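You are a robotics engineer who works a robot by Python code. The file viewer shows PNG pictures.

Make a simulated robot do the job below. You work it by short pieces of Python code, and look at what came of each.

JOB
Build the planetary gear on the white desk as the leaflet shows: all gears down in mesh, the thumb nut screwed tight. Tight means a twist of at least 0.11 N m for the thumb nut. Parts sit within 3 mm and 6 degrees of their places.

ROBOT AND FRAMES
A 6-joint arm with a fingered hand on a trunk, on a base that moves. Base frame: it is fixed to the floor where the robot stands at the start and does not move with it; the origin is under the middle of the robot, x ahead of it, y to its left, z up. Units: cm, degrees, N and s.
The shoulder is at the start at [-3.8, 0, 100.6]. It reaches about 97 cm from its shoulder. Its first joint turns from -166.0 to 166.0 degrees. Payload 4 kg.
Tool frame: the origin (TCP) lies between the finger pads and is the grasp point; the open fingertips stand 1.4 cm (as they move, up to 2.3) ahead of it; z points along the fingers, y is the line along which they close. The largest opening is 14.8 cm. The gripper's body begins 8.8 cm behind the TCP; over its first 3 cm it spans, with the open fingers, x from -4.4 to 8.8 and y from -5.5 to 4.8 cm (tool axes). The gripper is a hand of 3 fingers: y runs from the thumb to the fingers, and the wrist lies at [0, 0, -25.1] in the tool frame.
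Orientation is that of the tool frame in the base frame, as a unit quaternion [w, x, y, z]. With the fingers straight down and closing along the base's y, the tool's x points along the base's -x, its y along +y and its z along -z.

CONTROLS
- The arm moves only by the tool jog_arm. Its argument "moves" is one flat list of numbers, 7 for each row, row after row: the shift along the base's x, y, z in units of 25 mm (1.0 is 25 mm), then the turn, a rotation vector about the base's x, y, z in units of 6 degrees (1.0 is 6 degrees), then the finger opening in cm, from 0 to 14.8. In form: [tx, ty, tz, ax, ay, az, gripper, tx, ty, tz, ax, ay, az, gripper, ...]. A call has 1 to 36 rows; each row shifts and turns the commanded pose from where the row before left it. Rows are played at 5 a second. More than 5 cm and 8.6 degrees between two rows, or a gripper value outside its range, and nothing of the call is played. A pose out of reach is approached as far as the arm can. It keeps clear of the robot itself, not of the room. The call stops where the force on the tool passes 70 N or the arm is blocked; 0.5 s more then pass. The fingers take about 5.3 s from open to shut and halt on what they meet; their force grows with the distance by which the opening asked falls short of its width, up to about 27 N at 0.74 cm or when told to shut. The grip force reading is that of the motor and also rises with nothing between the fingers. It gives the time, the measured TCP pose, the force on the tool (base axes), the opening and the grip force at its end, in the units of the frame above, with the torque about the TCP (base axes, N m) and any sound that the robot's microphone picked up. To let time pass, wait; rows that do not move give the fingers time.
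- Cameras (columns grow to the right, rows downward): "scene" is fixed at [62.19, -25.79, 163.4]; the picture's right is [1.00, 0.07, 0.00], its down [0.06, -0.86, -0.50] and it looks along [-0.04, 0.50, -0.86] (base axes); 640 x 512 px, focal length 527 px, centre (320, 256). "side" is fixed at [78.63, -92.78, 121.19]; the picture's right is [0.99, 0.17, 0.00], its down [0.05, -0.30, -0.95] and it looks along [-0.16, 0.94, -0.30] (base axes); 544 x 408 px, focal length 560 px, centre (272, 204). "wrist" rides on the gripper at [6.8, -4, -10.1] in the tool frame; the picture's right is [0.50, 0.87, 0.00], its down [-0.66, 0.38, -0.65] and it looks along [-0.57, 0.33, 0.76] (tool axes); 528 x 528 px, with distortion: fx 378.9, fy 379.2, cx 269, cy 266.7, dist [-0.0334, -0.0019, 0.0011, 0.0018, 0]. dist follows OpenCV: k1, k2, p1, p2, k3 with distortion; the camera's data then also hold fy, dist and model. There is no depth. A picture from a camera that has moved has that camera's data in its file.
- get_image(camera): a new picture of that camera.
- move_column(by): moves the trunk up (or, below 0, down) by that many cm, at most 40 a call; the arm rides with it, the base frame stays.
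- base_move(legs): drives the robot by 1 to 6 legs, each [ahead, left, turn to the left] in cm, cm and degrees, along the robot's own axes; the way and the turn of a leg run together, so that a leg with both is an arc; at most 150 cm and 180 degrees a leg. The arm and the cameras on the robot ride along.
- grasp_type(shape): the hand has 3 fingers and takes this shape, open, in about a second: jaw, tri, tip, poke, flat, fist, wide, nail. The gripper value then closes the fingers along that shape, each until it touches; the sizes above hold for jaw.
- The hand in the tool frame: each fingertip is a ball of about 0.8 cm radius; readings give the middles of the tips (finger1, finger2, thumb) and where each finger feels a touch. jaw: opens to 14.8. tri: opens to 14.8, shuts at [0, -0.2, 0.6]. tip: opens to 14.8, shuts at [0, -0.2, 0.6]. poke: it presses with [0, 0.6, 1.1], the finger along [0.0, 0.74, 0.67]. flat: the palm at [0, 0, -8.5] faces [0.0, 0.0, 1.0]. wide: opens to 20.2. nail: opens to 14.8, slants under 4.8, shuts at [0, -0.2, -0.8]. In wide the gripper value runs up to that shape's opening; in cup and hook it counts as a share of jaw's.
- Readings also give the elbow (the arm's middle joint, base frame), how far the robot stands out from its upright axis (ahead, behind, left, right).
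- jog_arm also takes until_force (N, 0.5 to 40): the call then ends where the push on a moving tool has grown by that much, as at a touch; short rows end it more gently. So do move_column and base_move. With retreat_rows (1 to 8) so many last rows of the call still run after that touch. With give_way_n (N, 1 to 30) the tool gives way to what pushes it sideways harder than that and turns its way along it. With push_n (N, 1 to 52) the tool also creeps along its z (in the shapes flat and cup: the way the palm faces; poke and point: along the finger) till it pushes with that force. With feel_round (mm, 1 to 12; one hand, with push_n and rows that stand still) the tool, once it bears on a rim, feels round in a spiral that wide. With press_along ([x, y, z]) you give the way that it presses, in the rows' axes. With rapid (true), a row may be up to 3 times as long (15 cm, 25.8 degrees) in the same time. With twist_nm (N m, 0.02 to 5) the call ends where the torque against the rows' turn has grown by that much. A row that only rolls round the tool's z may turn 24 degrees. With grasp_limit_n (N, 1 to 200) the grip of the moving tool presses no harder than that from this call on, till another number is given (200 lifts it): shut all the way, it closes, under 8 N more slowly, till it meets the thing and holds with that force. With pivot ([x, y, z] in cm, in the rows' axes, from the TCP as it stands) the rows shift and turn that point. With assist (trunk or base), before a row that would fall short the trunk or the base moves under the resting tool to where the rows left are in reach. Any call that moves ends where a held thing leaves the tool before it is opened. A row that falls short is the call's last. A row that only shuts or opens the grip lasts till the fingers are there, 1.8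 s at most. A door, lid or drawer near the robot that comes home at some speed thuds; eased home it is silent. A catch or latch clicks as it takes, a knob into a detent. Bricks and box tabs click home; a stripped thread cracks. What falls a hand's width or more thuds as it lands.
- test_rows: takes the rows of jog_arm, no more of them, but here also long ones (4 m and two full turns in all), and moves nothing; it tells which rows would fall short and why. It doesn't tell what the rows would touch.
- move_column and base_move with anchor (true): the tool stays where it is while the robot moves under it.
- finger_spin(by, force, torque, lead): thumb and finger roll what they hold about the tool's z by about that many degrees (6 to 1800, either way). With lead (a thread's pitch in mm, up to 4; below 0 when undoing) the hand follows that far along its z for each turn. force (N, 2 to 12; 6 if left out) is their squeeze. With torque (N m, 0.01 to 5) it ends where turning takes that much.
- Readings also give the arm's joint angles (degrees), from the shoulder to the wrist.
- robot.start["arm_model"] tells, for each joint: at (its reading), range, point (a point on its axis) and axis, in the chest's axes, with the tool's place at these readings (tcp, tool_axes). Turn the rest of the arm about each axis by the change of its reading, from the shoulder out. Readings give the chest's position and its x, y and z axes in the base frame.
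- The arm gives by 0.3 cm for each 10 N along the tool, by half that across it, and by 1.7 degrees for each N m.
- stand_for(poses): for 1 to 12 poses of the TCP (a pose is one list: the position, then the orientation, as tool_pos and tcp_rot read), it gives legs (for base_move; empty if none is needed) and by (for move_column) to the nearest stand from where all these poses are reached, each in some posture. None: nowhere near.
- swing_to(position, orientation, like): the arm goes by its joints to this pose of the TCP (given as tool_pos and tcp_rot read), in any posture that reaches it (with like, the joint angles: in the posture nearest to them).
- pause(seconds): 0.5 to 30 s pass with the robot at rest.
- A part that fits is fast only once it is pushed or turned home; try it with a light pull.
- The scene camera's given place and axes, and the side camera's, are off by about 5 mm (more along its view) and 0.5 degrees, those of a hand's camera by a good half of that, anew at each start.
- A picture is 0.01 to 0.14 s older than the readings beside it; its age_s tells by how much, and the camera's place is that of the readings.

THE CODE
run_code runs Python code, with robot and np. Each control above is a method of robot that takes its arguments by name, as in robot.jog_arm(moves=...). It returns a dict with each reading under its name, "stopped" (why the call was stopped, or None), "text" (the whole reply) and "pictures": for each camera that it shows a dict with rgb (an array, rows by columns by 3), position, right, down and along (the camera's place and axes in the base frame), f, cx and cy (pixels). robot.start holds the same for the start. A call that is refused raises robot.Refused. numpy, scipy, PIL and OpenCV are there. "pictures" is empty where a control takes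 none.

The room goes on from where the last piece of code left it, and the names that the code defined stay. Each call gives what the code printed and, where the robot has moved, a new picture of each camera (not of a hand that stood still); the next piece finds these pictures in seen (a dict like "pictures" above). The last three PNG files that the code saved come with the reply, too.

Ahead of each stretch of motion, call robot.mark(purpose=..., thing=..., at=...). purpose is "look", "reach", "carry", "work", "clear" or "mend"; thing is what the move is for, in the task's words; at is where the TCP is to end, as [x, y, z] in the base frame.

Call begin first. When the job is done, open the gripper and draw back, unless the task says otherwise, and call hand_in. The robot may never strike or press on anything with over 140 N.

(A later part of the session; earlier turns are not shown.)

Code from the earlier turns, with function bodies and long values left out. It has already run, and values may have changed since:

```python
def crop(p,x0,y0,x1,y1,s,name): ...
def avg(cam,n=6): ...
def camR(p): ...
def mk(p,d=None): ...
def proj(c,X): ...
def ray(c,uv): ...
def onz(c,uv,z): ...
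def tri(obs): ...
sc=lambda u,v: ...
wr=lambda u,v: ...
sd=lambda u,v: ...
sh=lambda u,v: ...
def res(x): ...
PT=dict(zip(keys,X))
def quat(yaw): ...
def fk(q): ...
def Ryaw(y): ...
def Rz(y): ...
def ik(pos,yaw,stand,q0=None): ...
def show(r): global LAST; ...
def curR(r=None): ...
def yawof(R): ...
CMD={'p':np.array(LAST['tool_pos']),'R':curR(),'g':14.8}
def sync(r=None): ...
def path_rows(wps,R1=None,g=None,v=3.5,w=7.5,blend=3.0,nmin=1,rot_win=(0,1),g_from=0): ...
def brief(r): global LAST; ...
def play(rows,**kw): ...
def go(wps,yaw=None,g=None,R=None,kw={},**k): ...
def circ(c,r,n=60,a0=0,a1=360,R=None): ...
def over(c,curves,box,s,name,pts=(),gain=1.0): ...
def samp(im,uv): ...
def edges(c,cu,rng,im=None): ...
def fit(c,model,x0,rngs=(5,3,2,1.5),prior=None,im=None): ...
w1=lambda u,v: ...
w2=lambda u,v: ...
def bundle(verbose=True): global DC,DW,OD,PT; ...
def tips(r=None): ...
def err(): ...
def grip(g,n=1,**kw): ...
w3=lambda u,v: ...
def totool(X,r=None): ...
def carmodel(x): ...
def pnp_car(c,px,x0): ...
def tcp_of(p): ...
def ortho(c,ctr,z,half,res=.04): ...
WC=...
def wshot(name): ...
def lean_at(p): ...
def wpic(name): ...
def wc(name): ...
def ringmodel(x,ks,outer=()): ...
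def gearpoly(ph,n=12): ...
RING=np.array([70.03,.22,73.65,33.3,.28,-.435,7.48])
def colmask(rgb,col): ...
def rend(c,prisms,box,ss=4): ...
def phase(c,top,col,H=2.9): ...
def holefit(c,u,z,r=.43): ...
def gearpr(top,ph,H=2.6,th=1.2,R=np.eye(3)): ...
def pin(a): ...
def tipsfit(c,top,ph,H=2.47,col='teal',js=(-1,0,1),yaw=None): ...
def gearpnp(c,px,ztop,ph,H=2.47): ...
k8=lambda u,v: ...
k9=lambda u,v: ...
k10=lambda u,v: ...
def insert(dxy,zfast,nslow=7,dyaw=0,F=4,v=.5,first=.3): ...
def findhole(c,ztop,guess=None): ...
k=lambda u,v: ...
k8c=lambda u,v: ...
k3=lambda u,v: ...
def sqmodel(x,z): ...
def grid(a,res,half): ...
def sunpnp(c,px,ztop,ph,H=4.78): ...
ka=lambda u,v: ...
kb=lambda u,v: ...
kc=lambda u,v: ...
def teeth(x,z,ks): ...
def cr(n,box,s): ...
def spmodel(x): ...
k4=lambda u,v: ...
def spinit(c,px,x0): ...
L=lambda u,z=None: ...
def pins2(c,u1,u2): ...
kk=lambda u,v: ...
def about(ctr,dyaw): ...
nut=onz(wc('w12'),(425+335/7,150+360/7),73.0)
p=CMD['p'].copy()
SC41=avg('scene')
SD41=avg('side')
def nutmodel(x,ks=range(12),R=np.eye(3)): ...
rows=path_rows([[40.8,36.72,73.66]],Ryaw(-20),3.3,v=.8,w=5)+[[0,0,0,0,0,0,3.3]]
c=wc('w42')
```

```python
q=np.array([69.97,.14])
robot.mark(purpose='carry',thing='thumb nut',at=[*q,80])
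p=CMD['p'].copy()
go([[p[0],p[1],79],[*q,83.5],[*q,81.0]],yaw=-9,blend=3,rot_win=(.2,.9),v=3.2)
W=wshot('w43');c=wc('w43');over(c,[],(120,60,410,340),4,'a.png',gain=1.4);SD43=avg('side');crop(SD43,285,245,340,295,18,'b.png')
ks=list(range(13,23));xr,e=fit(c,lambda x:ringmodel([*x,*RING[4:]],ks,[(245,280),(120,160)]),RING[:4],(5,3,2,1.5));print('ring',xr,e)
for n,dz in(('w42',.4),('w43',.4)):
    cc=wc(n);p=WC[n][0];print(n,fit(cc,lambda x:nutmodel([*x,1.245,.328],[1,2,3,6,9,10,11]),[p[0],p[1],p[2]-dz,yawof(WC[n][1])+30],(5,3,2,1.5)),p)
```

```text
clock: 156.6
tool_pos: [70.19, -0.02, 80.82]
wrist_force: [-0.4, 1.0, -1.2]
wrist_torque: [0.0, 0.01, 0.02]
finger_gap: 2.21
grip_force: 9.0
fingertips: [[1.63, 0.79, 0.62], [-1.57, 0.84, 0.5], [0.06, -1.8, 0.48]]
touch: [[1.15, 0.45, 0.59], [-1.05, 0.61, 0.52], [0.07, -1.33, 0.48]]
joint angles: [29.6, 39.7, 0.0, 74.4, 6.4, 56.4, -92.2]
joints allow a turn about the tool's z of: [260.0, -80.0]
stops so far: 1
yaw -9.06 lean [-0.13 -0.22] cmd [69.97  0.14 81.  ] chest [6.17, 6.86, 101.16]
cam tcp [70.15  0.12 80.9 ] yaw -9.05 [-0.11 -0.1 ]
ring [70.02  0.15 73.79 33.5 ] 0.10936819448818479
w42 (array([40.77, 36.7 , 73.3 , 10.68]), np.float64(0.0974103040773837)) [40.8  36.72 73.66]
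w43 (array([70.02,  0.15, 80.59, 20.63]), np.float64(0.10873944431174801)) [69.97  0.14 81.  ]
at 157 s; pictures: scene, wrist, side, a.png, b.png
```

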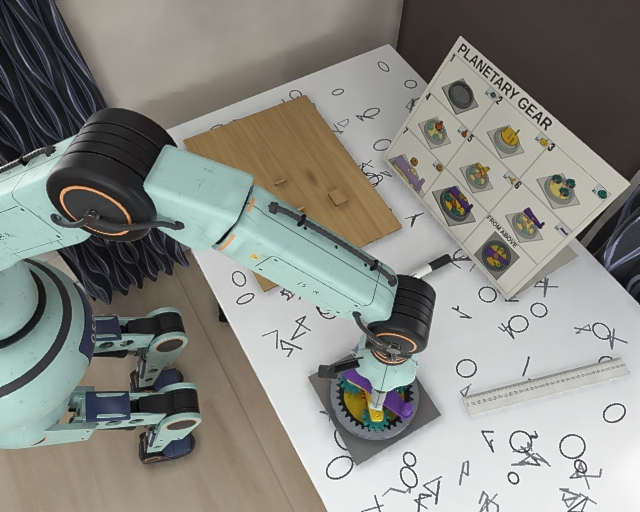

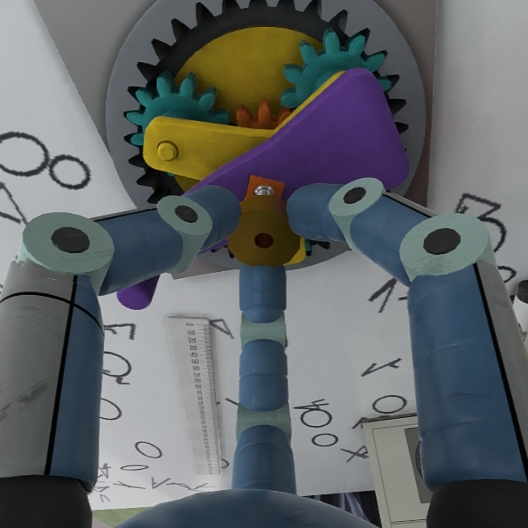

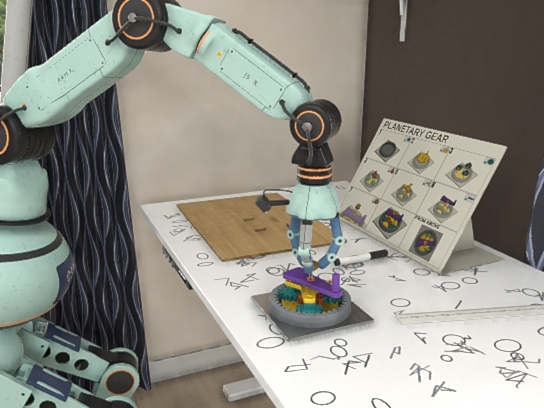

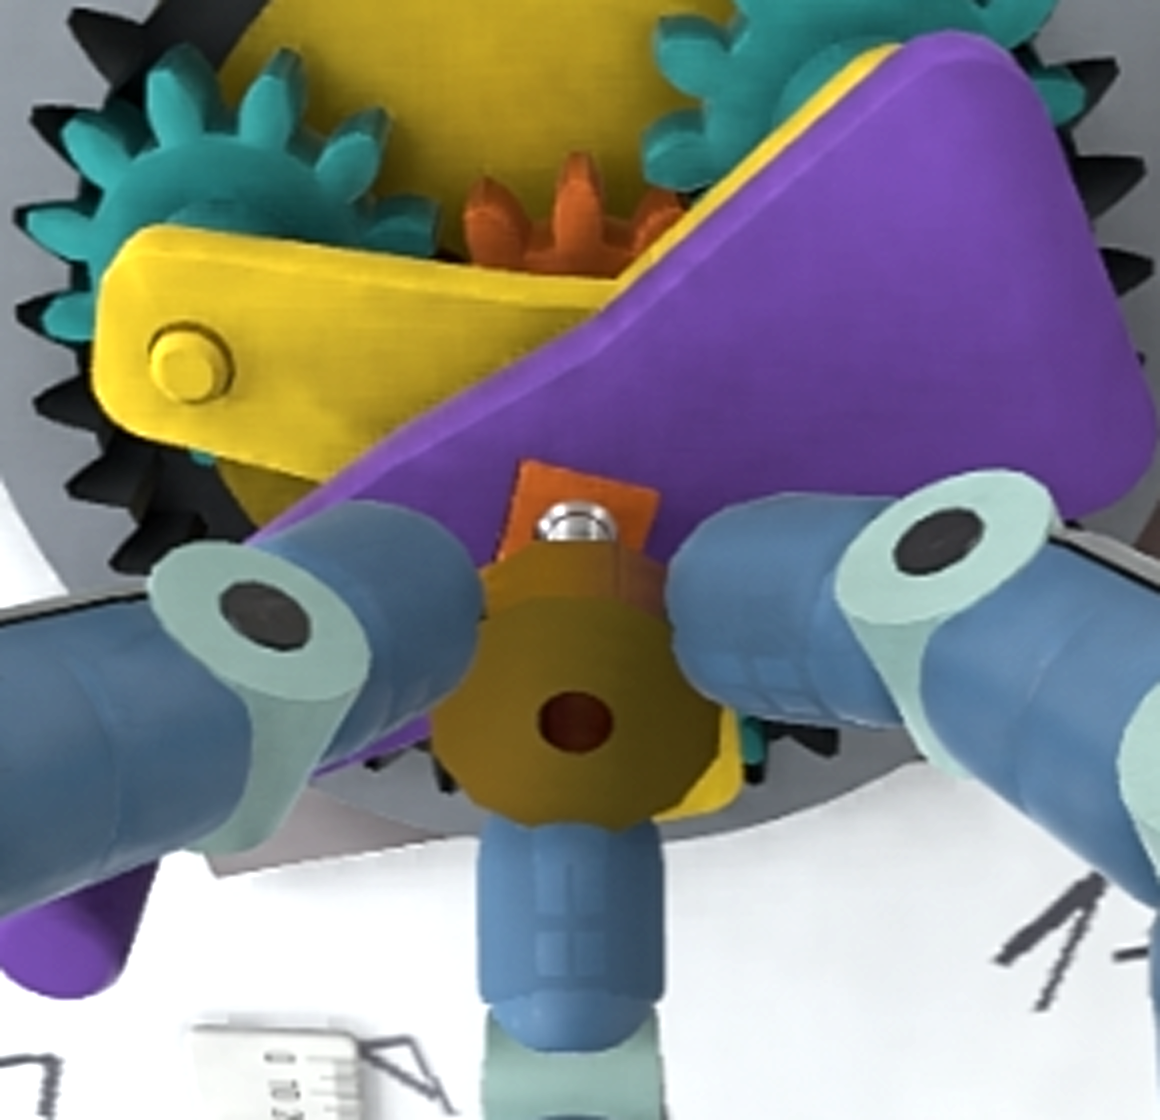

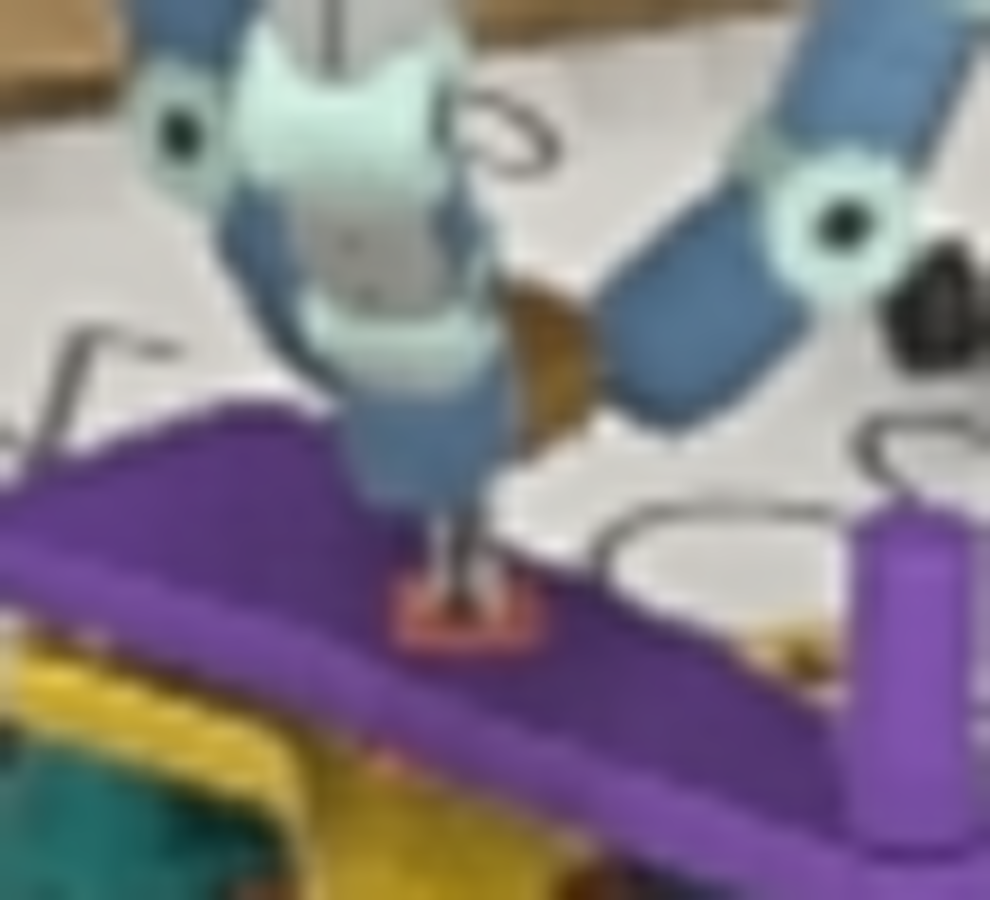

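```python
insert(np.array([-.04,-.01]),80.5,nslow=6,F=3,v=.3,first=.2)
W=wshot('w44');c=wc('w44');over(c,[],(180,130,350,300),7,'a.png',gain=1.4);crop(avg('side'),285,245,340,295,18,'b.png')
def nutstate(n,ph=None):
    cc=wc(n);p=WC[n][0]
    xr,e=fit(cc,lambda x:ringmodel([*x,*RING[4:]],ks,[(245,280),(120,160)]),RING[:4],(8,5,3,2,1.5));print('ring',xr,e)
    best=None
    for a in ([ph] if ph is not None else range(0,30,6)):
        x,e=fit(cc,lambda x:nutmodel([*x,1.245,.328],[1,2,3,6,9,10,11]),[p[0],p[1],p[2]-.4,a+6],(6,3,2,1.5))
        if best is None or e<best[1]:best=(x,e)
    print('nut',*best,'top over ring %.2f'%(best[0][2]-xr[2]))
nutstate('w44',15)
```

```text
clock: 158.8
tool_pos: [70.0, 0.06, 79.52]
wrist_force: [-0.6, -0.8, 1.6]
wrist_torque: [-0.02, 0.02, 0.01]
finger_gap: 2.27
grip_force: 8.7
fingertips: [[1.63, 0.79, 0.62], [-1.54, 0.88, 0.56], [0.06, -1.8, 0.48]]
touch: [[1.17, 0.63, 0.59], [-1.12, 0.6, 0.58], [0.13, -1.29, 0.48]]
joint angles: [29.5, 40.7, 0.0, 74.9, 6.5, 54.8, -92.2]
joints allow a turn about the tool's z of: [260.0, -80.0]
stops so far: 1
stopped in row 8: the force on the tool changed by as much as was asked; the commanded pose now lies on the row's line, as far along as the tool got
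yaw -9.18 lean [-0.02 -0.23] cmd [70.    0.06 79.52] chest [6.16, 6.85, 101.15]
cam tcp [70.02  0.1  79.62] yaw -9.05 [ 0.01 -0.12]
ring [70.02  0.18 73.68 33.56] 0.19214481287869906
nut [69.98  0.15 79.19 20.8 ] 0.09198905502712362 top over ring 5.51
at 159 s; pictures: scene, wrist, side, a.png, b.png
```

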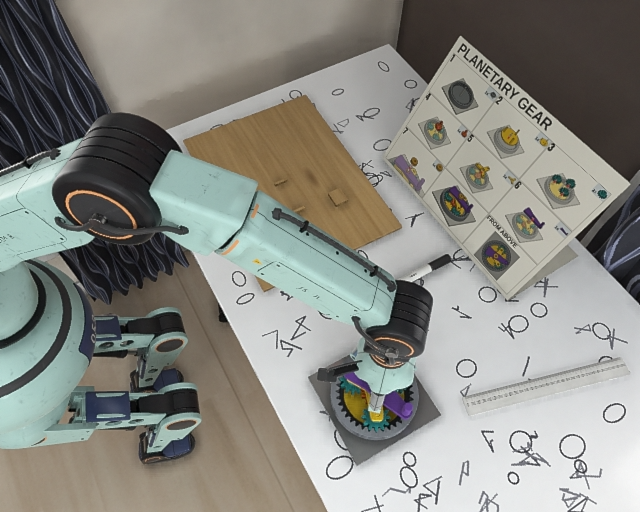

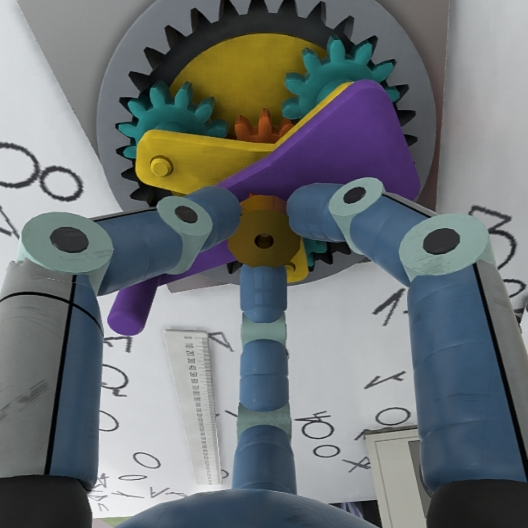

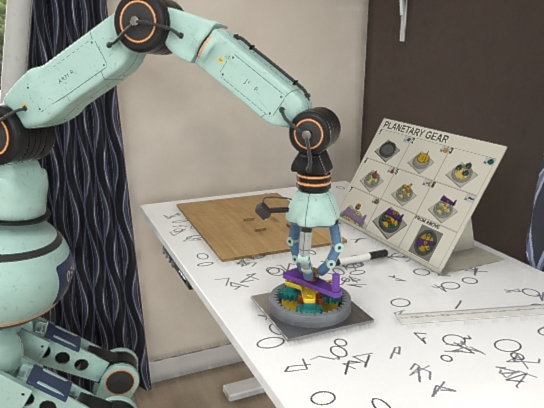

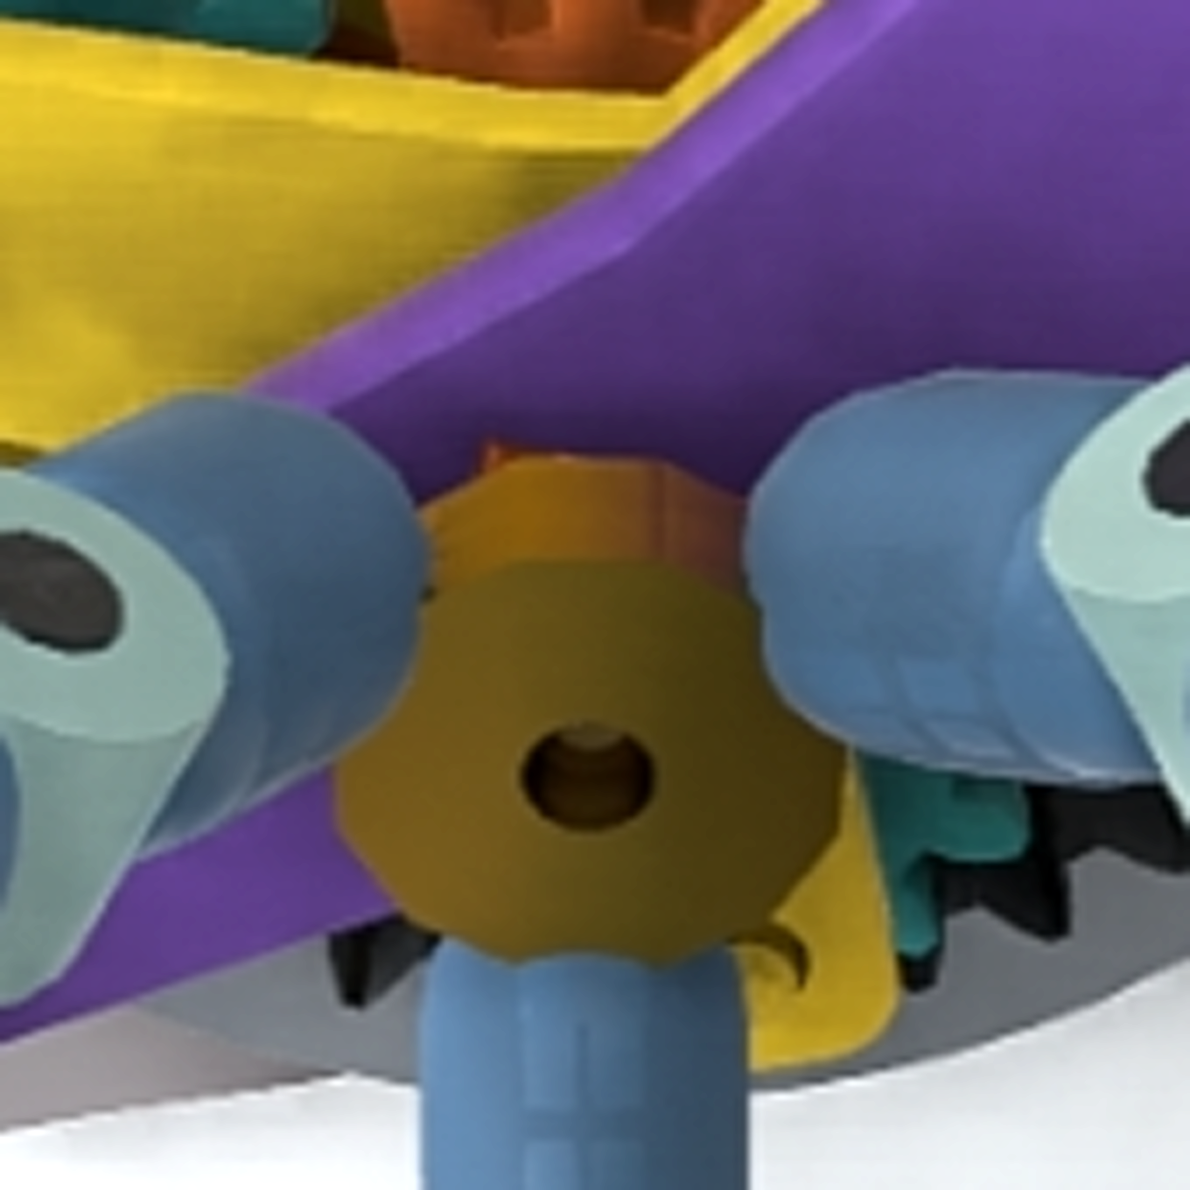

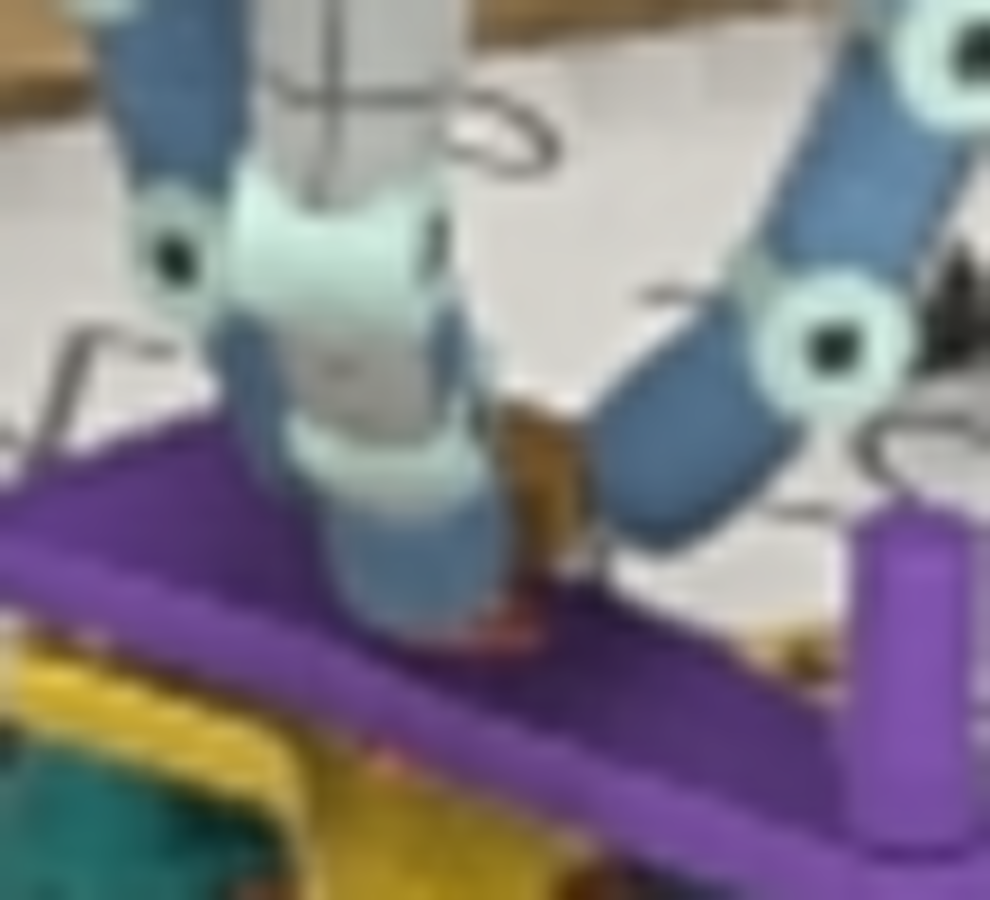

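```python
robot.mark(purpose='work',thing='thumb nut',at=[69.93,.13,79.15])
def spin(**kw):
    r=robot.finger_spin(**kw);brief(r)
    t,R=tcp_of(robot.get_image(camera='wrist')['pictures']['wrist'])
    CMD['p']=(t+np.array(r['tool_pos']))/2;CMD['R']=Ryaw((yawof(R)+yawof(curR(r)))/2-.1);CMD['g']=r['finger_gap'];return r
spin(by=360,lead=1.0,torque=.15)
W=wshot('w45');c=wc('w45');over(c,[],(180,130,350,300),7,'a.png',gain=1.4);crop(avg('side'),285,245,340,295,18,'b.png');nutstate('w45')
```

```text
clock: 174.6
tool_pos: [70.06, -0.04, 79.48]
wrist_force: [1.0, -0.7, 0.2]
mean force: [0.15, -0.4, 0.01]
wrist_torque: [-0.01, 0.0, -0.02]
finger_gap: 3.17
grip_force: 0.0
fingertips: [[1.95, 1.05, 0.61], [-2.03, 1.25, 0.5], [0.04, -2.34, 0.71]]
joint angles: [29.7, 41.0, 0.0, 74.5, 7.0, 55.2, 87.1]
stops so far: 1
fingers rolled: 360.0
strokes: 3
yaw 171.05 lean [-0.1   0.24] cmd [69.93  0.13 79.57] chest [6.16, 6.86, 101.16]
cam tcp [69.98  0.02 79.4 ] yaw 170.99 [-0.22  0.21]
ring [69.89 -0.02 73.84 34.04] 0.2612331909336958
nut [69.88 -0.08 79.13 24.52] 0.10285801213452153 top over ring 5.29
at 175 s; pictures: scene, wrist, side, a.png, b.png
```

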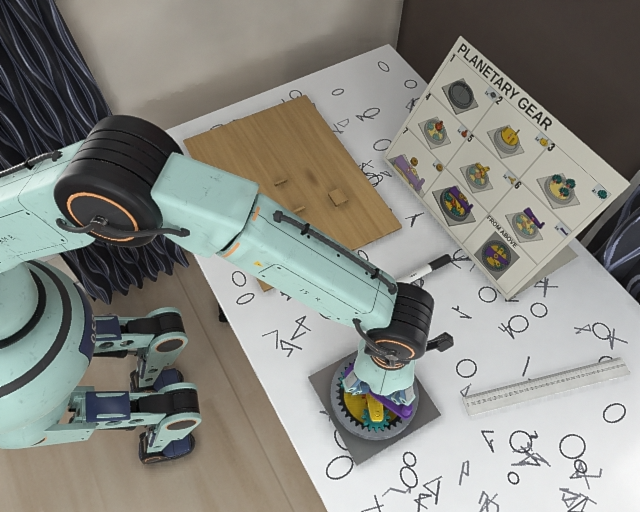

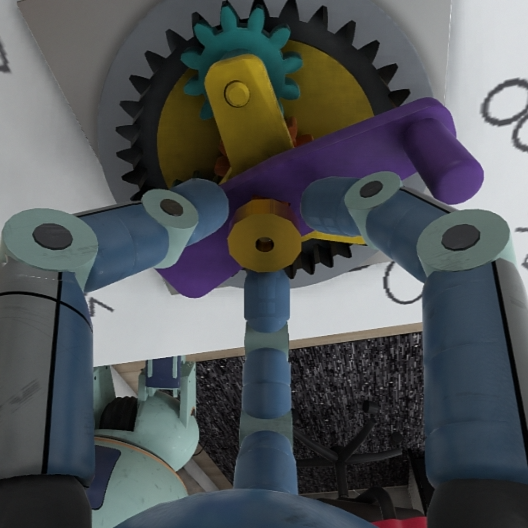

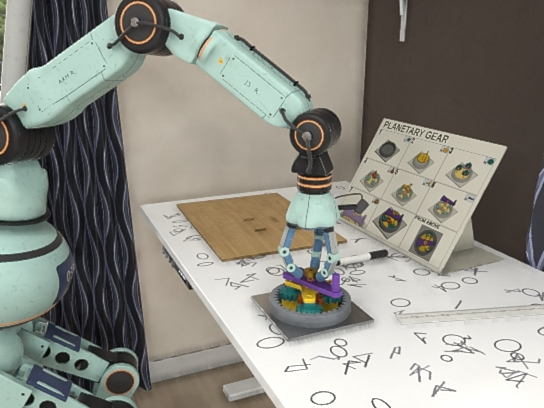

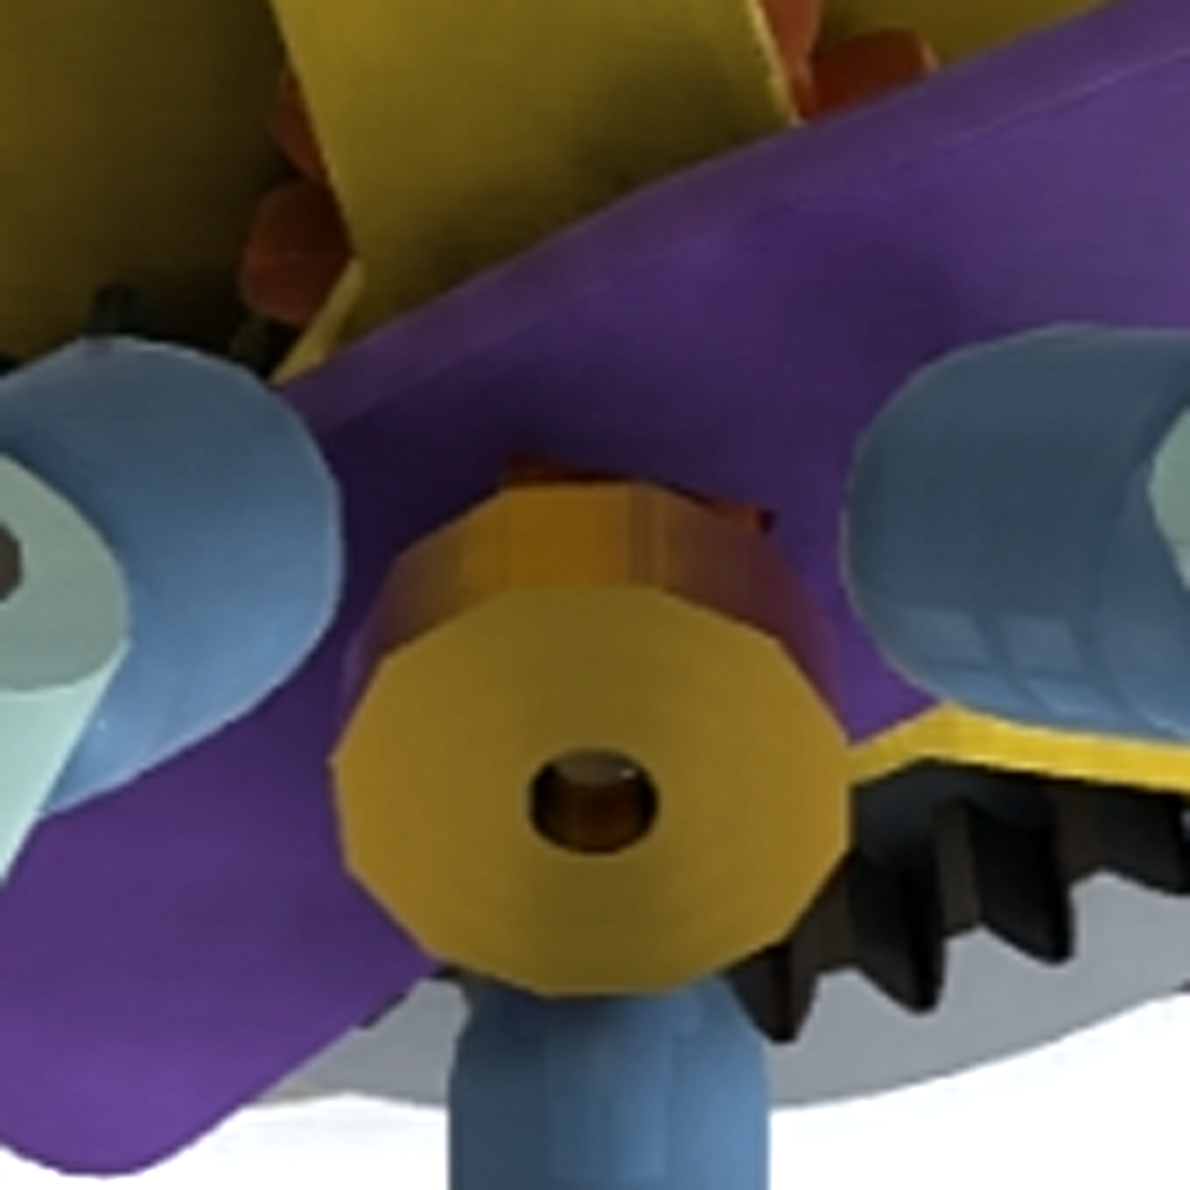

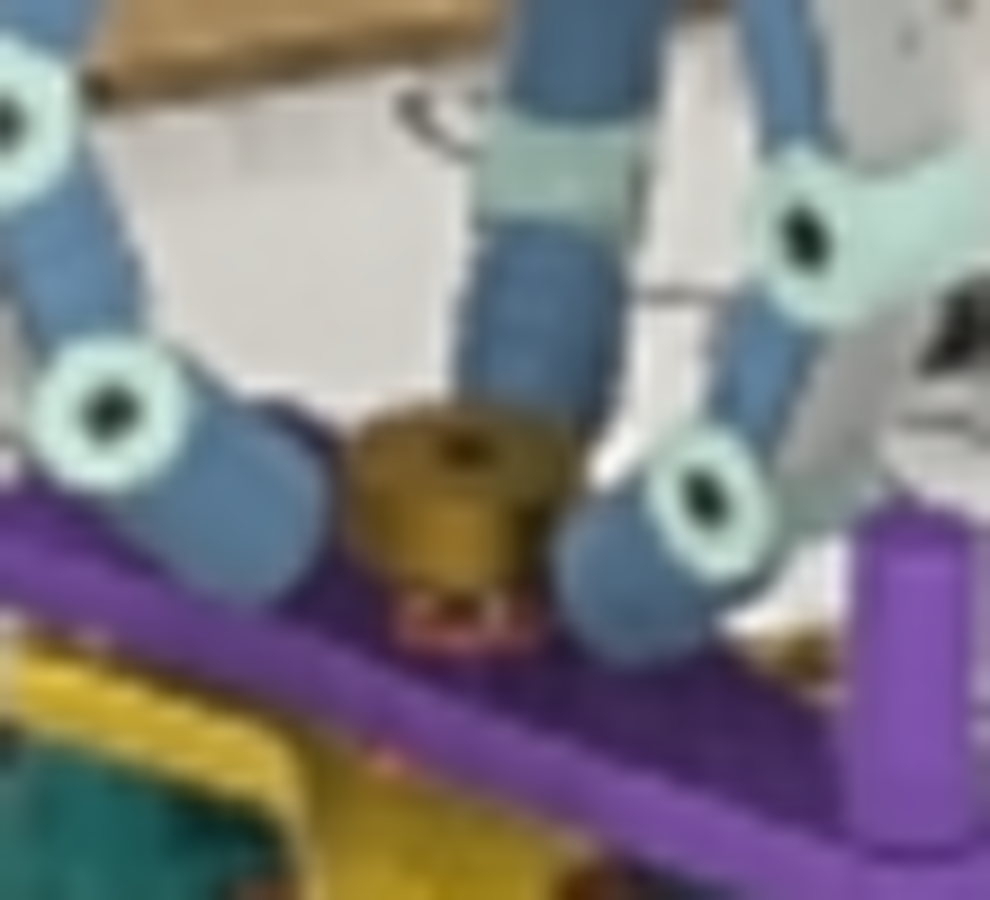

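```python
SD45=avg('side',10)
spin(by=720,lead=1.0,torque=.15)
W=wshot('w46');c=wc('w46');over(c,[],(180,130,350,300),7,'a.png',gain=1.4);SD46=avg('side',10);crop(SD46,285,245,340,295,18,'b.png')
def nutstate(n):
    cc=wc(n);p=WC[n][0];y=yawof(WC[n][1]);k0=int(round((y+210-33.3)/10))
    ks_=[k_ for k_ in range(k0-8,k0+7) if k_%12 not in(11,0,1) and k_%36 not in(8,9,10,28,29,30)]
    xr,e=fit(cc,lambda x:ringmodel([*x,*RING[4:]],ks_,[]),RING[:4],(6,4,3,2,1.5));print('ring',xr,e)
    best=None
    for a in range(0,30,6):
        x,e=fit(cc,lambda x:nutmodel([*x,1.245,.328]),[p[0],p[1],p[2]-.3,a],(6,3,2,1.5))
        if best is None or e<best[1]:best=(x,e)
    print(n,'nut',*best,'top over ring %.2f'%(best[0][2]-xr[2]),'below tcp %.2f'%(p[2]-best[0][2]))
nutstate('w45');nutstate('w46')
```

```text
clock: 214.4
tool_pos: [69.94, 0.04, 79.19]
wrist_force: [0.9, 0.2, 0.9]
mean force: [0.18, 0.06, 0.3]
wrist_torque: [0.0, -0.04, 0.0]
finger_gap: 3.25
grip_force: 0.0
fingertips: [[2.1, 1.32, 0.63], [-2.07, 1.19, 0.65], [-0.04, -2.5, 0.54]]
joint angles: [29.6, 41.1, 0.0, 74.8, 6.9, 54.8, 87.2]
stops so far: 1
fingers rolled: 720.0
strokes: 5
yaw 171.05 lean [-0.22  0.13] cmd [70.02 -0.01 79.44] chest [6.16, 6.86, 101.16]
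cam tcp [69.98 -0.1  79.17] yaw 170.94 [-0.37  0.14]
ring [70.03 -0.17 73.28 36.31] 0.34230566074100693
w45 nut [69.91 -0.08 79.16 -5.45] 0.11934006878468878 top over ring 5.89 below tcp 0.28
ring [70.1  -0.21 73.35 36.07] 0.3702281860251001
w46 nut [69.97 -0.12 78.98 -0.16] 0.1245120461784325 top over ring 5.63 below tcp 0.20
at 214 s; pictures: scene, wrist, side, a.png, b.png
```

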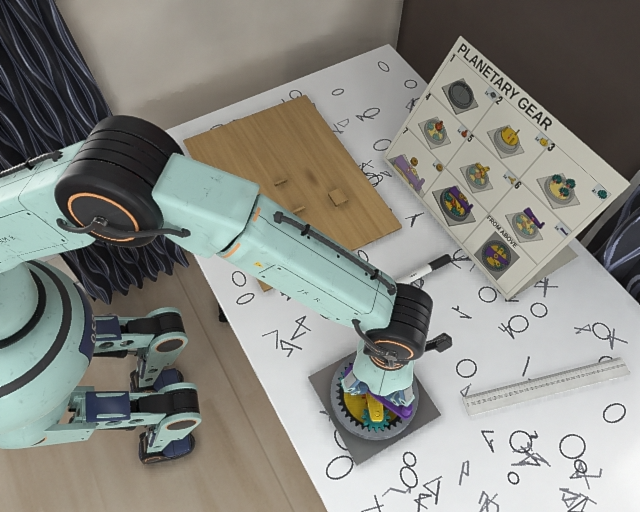

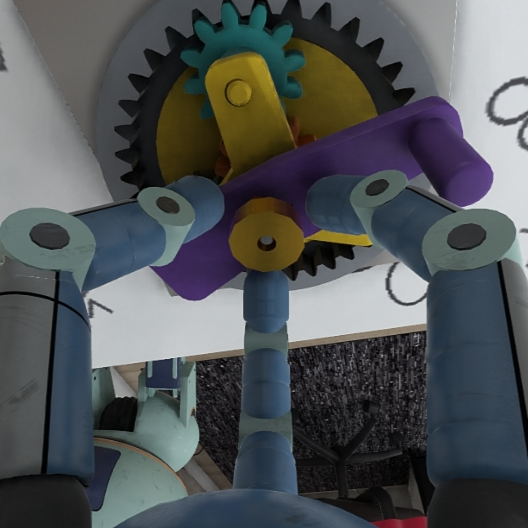

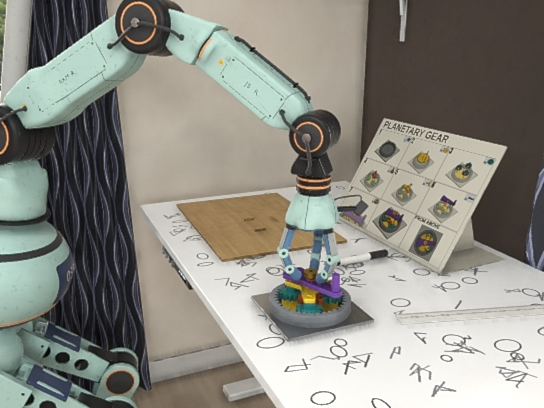

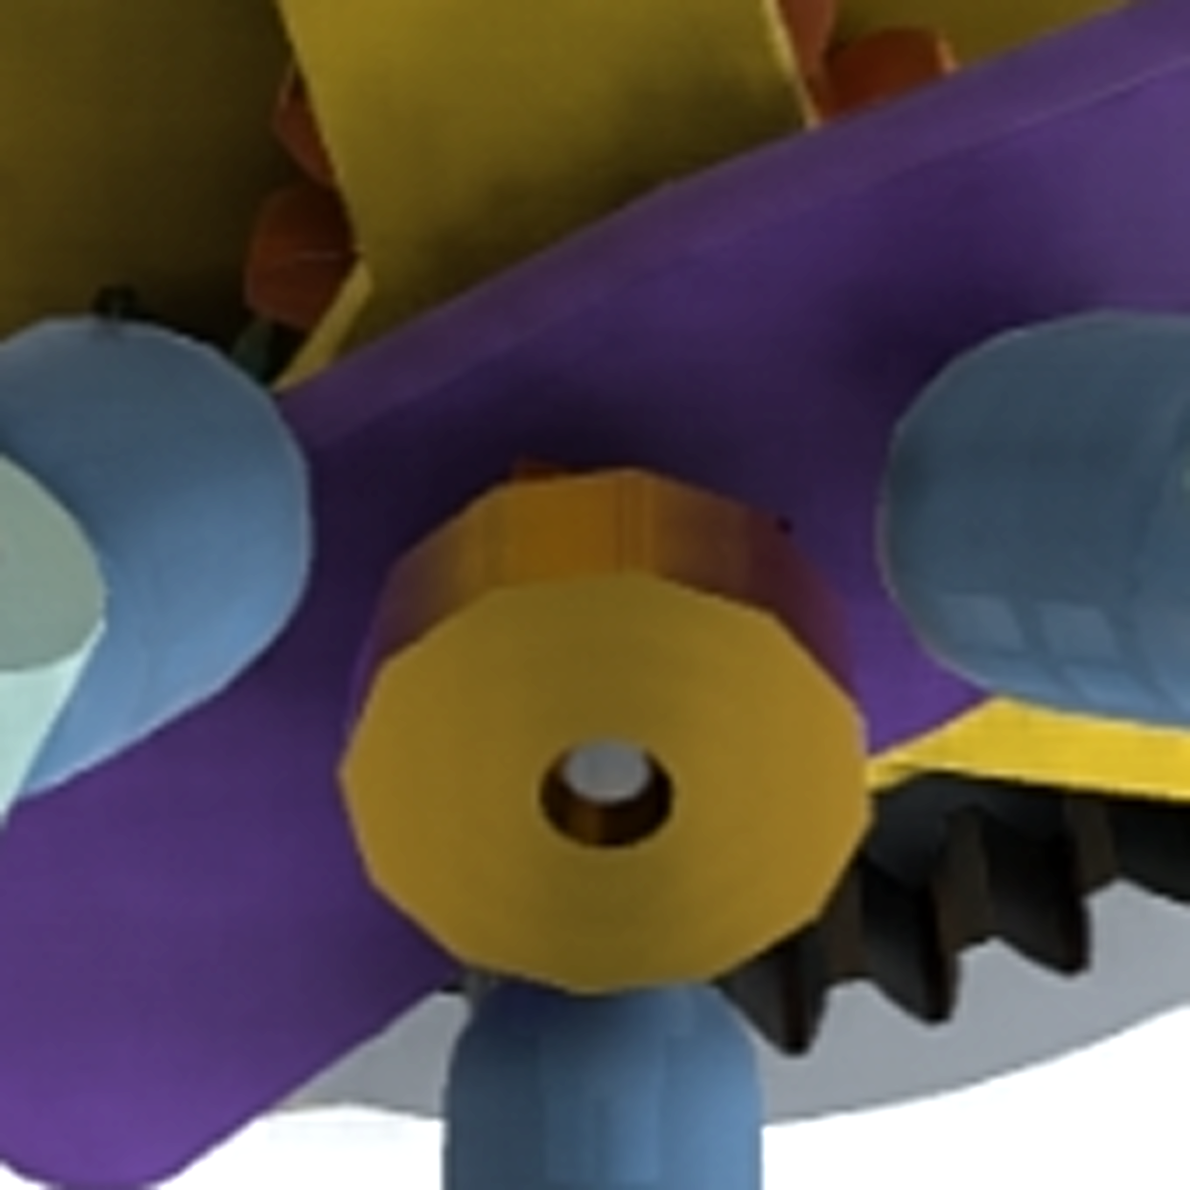

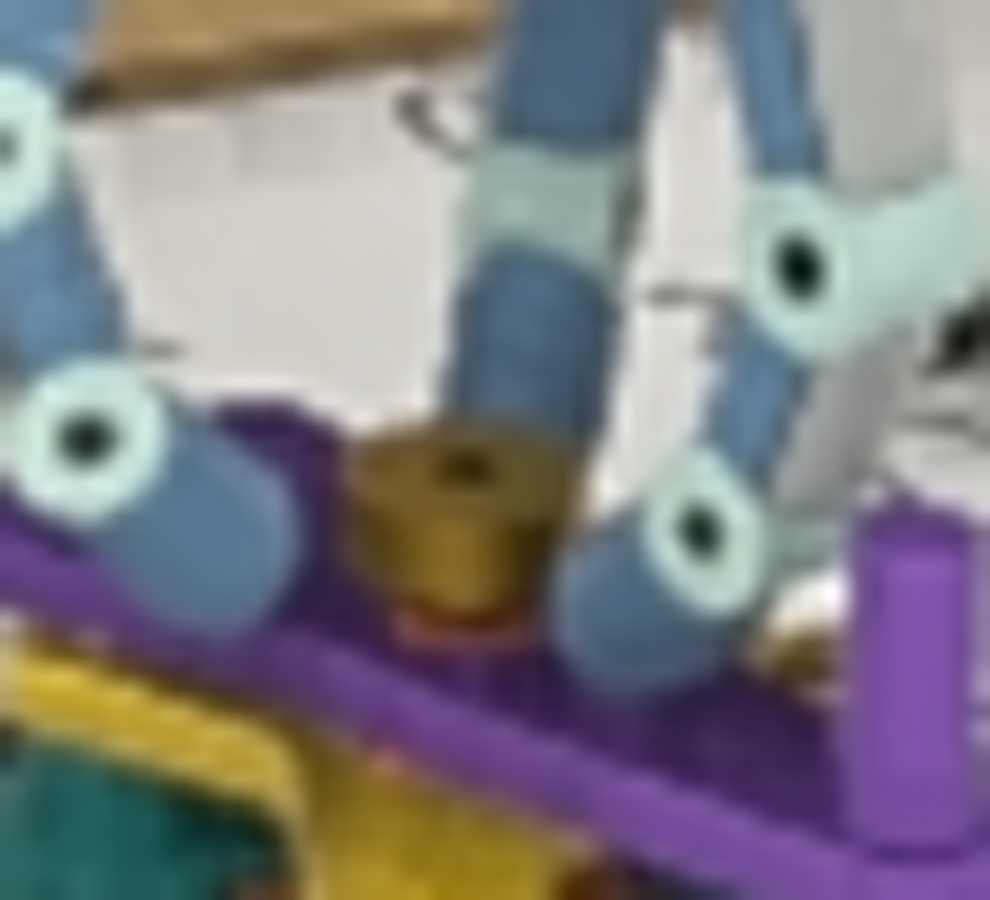

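```python
robot.mark(purpose='work',thing='thumb nut',at=[69.96,0,79.05])
spin(by=1800,lead=.25,torque=.16,force=8)
W=wshot('w47');c=wc('w47');over(c,[],(180,130,350,300),7,'a.png',gain=1.4);SD47=avg('side',10);crop(SD47,285,245,340,295,18,'b.png');nutstate('w47')
```

```text
clock: 252.5
tool_pos: [70.05, -0.03, 79.01]
wrist_force: [0.1, 0.7, -0.1]
mean force: [1.53, -0.93, 0.27]
wrist_torque: [0.04, -0.03, 0.02]
finger_gap: 2.64
grip_force: 0.0
fingertips: [[1.77, 0.74, 0.43], [-1.86, 1.24, 0.62], [0.0, -1.99, 0.44]]
touch: [[1.1, 0.61, 0.49], -, -]
joint angles: [29.8, 41.4, 0.0, 74.6, 7.6, 54.6, 118.5]
stops so far: 1
fingers rolled: 399.0
strokes: 5
stopped: the twist at the wrist rose to the torque asked for
yaw 139.14 lean [0.03 0.72] cmd [69.96 -0.03 79.18] chest [6.17, 6.86, 101.16]
cam tcp [70.14 -0.08 78.99] yaw 139.10 [-0.04  0.7 ]
ring [70.29  0.01 74.34 35.11] 0.3080202362199334
w47 nut [69.91 -0.12 78.85 19.83] 0.13809311482686712 top over ring 4.51 below tcp 0.16
at 253 s; pictures: scene, wrist, side, a.png, b.png
```

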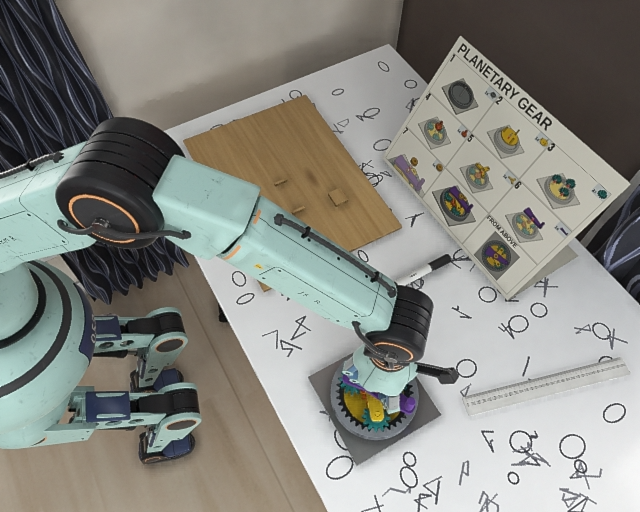

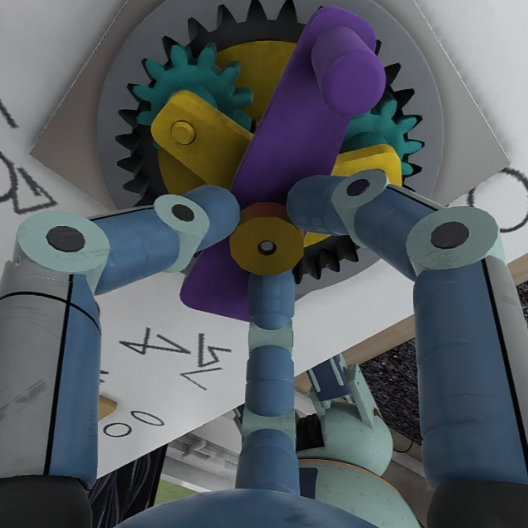

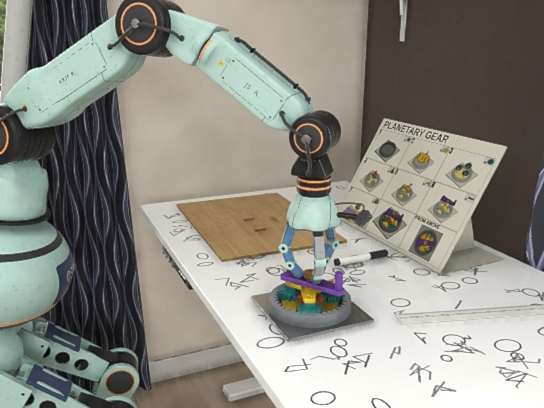

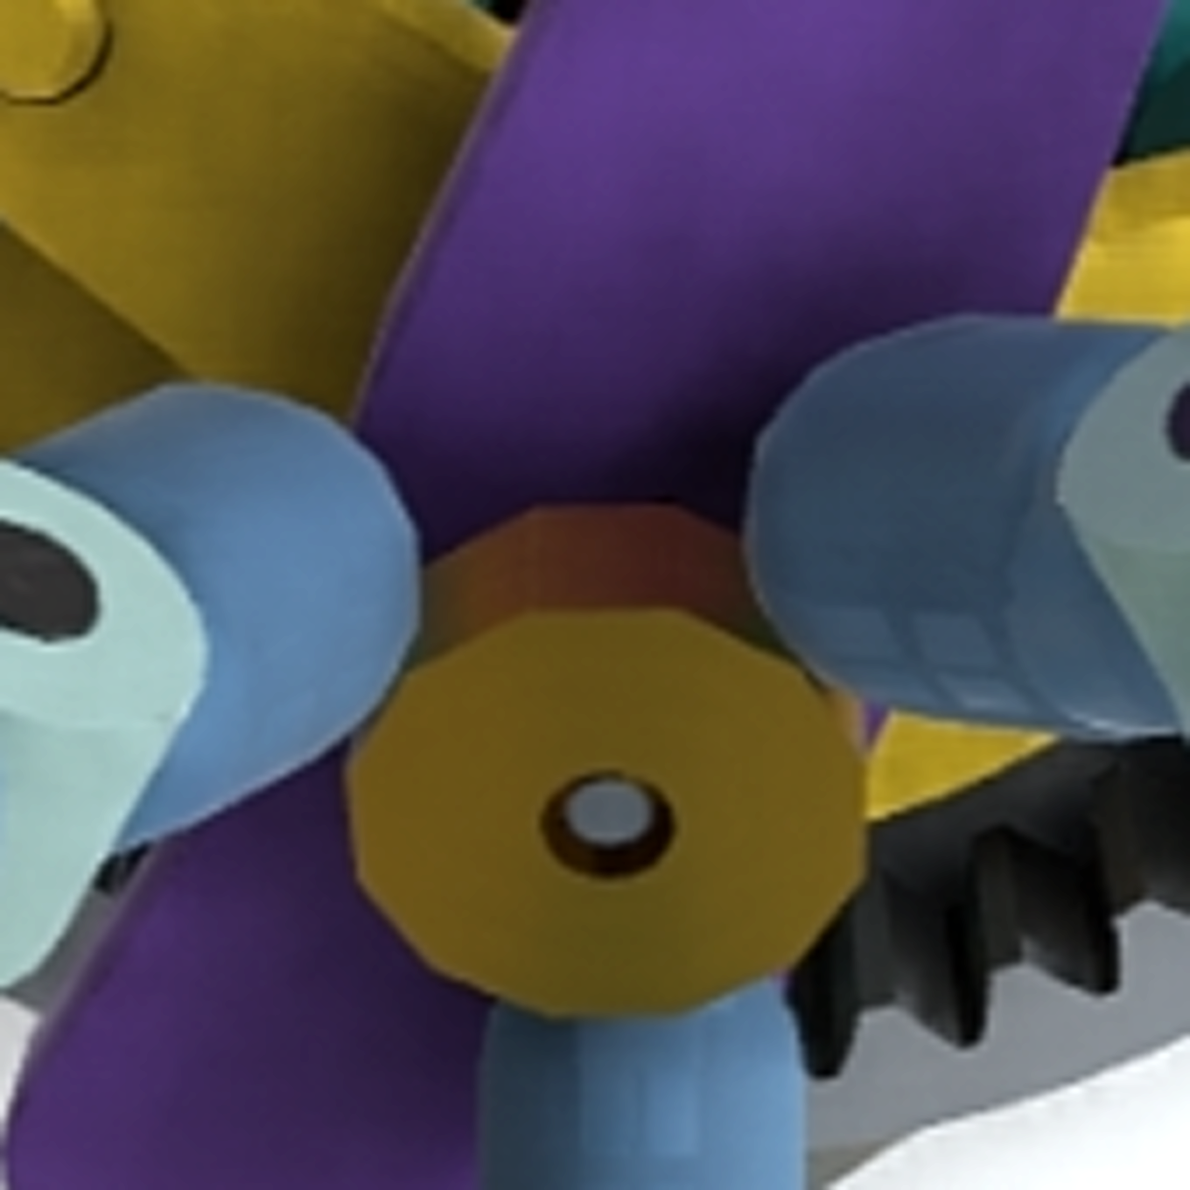

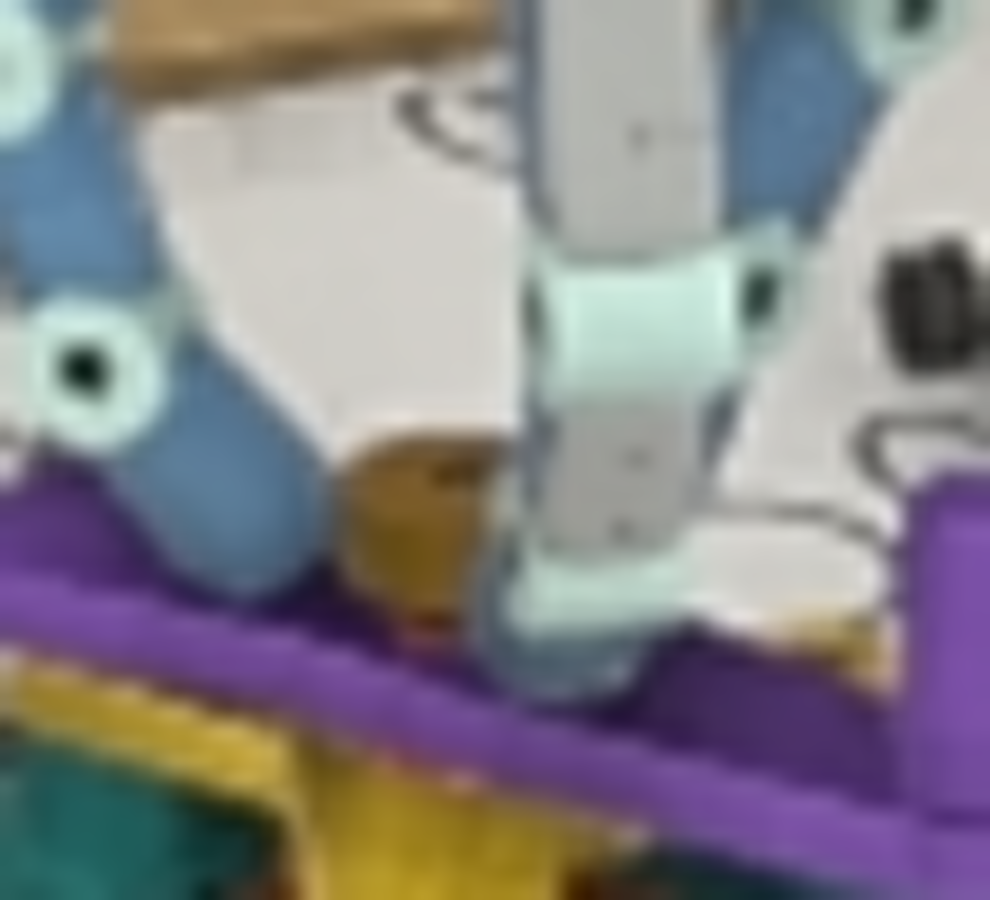

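```python
robot.mark(purpose='work',thing='thumb nut',at=[69.95,-.1,79.05])
play([[-.15/2.5,-.06/2.5,.04/2.5,0,0,0,2.7],[0,0,0,0,0,0,.8],[0,0,0,0,0,0,.8]],grasp_limit_n=13)
t0=LAST['wrist_torque']
r=play([[0,0,0,0,0,-2/6,.8]]*14,twist_nm=.15)
print(t0,r['wrist_torque'])
CMD['R']=Ryaw(yawof(curR())-.1)
W=wshot('w48');c=wc('w48');over(c,[],(180,130,350,300),7,'a.png',gain=1.4);nutstate('w48')
```

```text
clock: 254.0
tool_pos: [70.04, -0.02, 78.89]
wrist_force: [0.9, -0.3, -0.7]
mean force: [0.02, 0.13, 0.16]
wrist_torque: [0.01, 0.02, 0.02]
finger_gap: 2.25
grip_force: 8.4
fingertips: [[1.65, 0.98, 0.49], [-1.57, 1.06, 0.5], [0.02, -1.75, 0.5]]
touch: [[1.08, 0.71, 0.49], [-1.09, 0.7, 0.4], [-0.13, -1.16, 0.42]]
joint angles: [29.8, 41.3, 0.0, 74.9, 7.6, 54.4, 118.4]
joints allow a turn about the tool's z of: [50.0, -290.0]
stops so far: 1
yaw 139.03 lean [0.03 0.72] cmd [69.95 -0.12 79.04] chest [6.17, 6.86, 101.16]
clock: 256.5
tool_pos: [69.96, -0.01, 78.96]
wrist_force: [-1.3, -0.2, 0.0]
wrist_torque: [0.01, -0.04, 0.15]
finger_gap: 2.19
grip_force: 13.3
fingertips: [[1.69, 0.83, 0.51], [-1.35, 1.11, 0.55], [0.02, -1.75, 0.5]]
touch: [[1.29, 0.4, 0.52], [-0.96, 0.67, 0.54], [0.18, -1.17, 0.57]]
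joint angles: [29.8, 41.2, 0.0, 75.1, 7.8, 54.3, 131.6]
joints allow a turn about the tool's z of: [40.0, -300.0]
stops so far: 1
stopped in row 8: the torque grew by the amount asked; the commanded pose is now the measured one
yaw 125.89 lean [0.11 0.72] cmd [69.96 -0.01 78.96] chest [6.16, 6.86, 101.16]
[0.01, 0.02, 0.02] [0.01, -0.04, 0.15]
cam tcp [69.88  0.08 78.83] yaw 125.80 [-0.08  0.78]
ring [70.39  0.3  74.18 32.87] 0.25459541114304174
w48 nut [69.89 -0.04 78.8  20.52] 0.10137913453843844 top over ring 4.62 below tcp 0.16
at 256 s; pictures: scene, wrist, side, a.png
```

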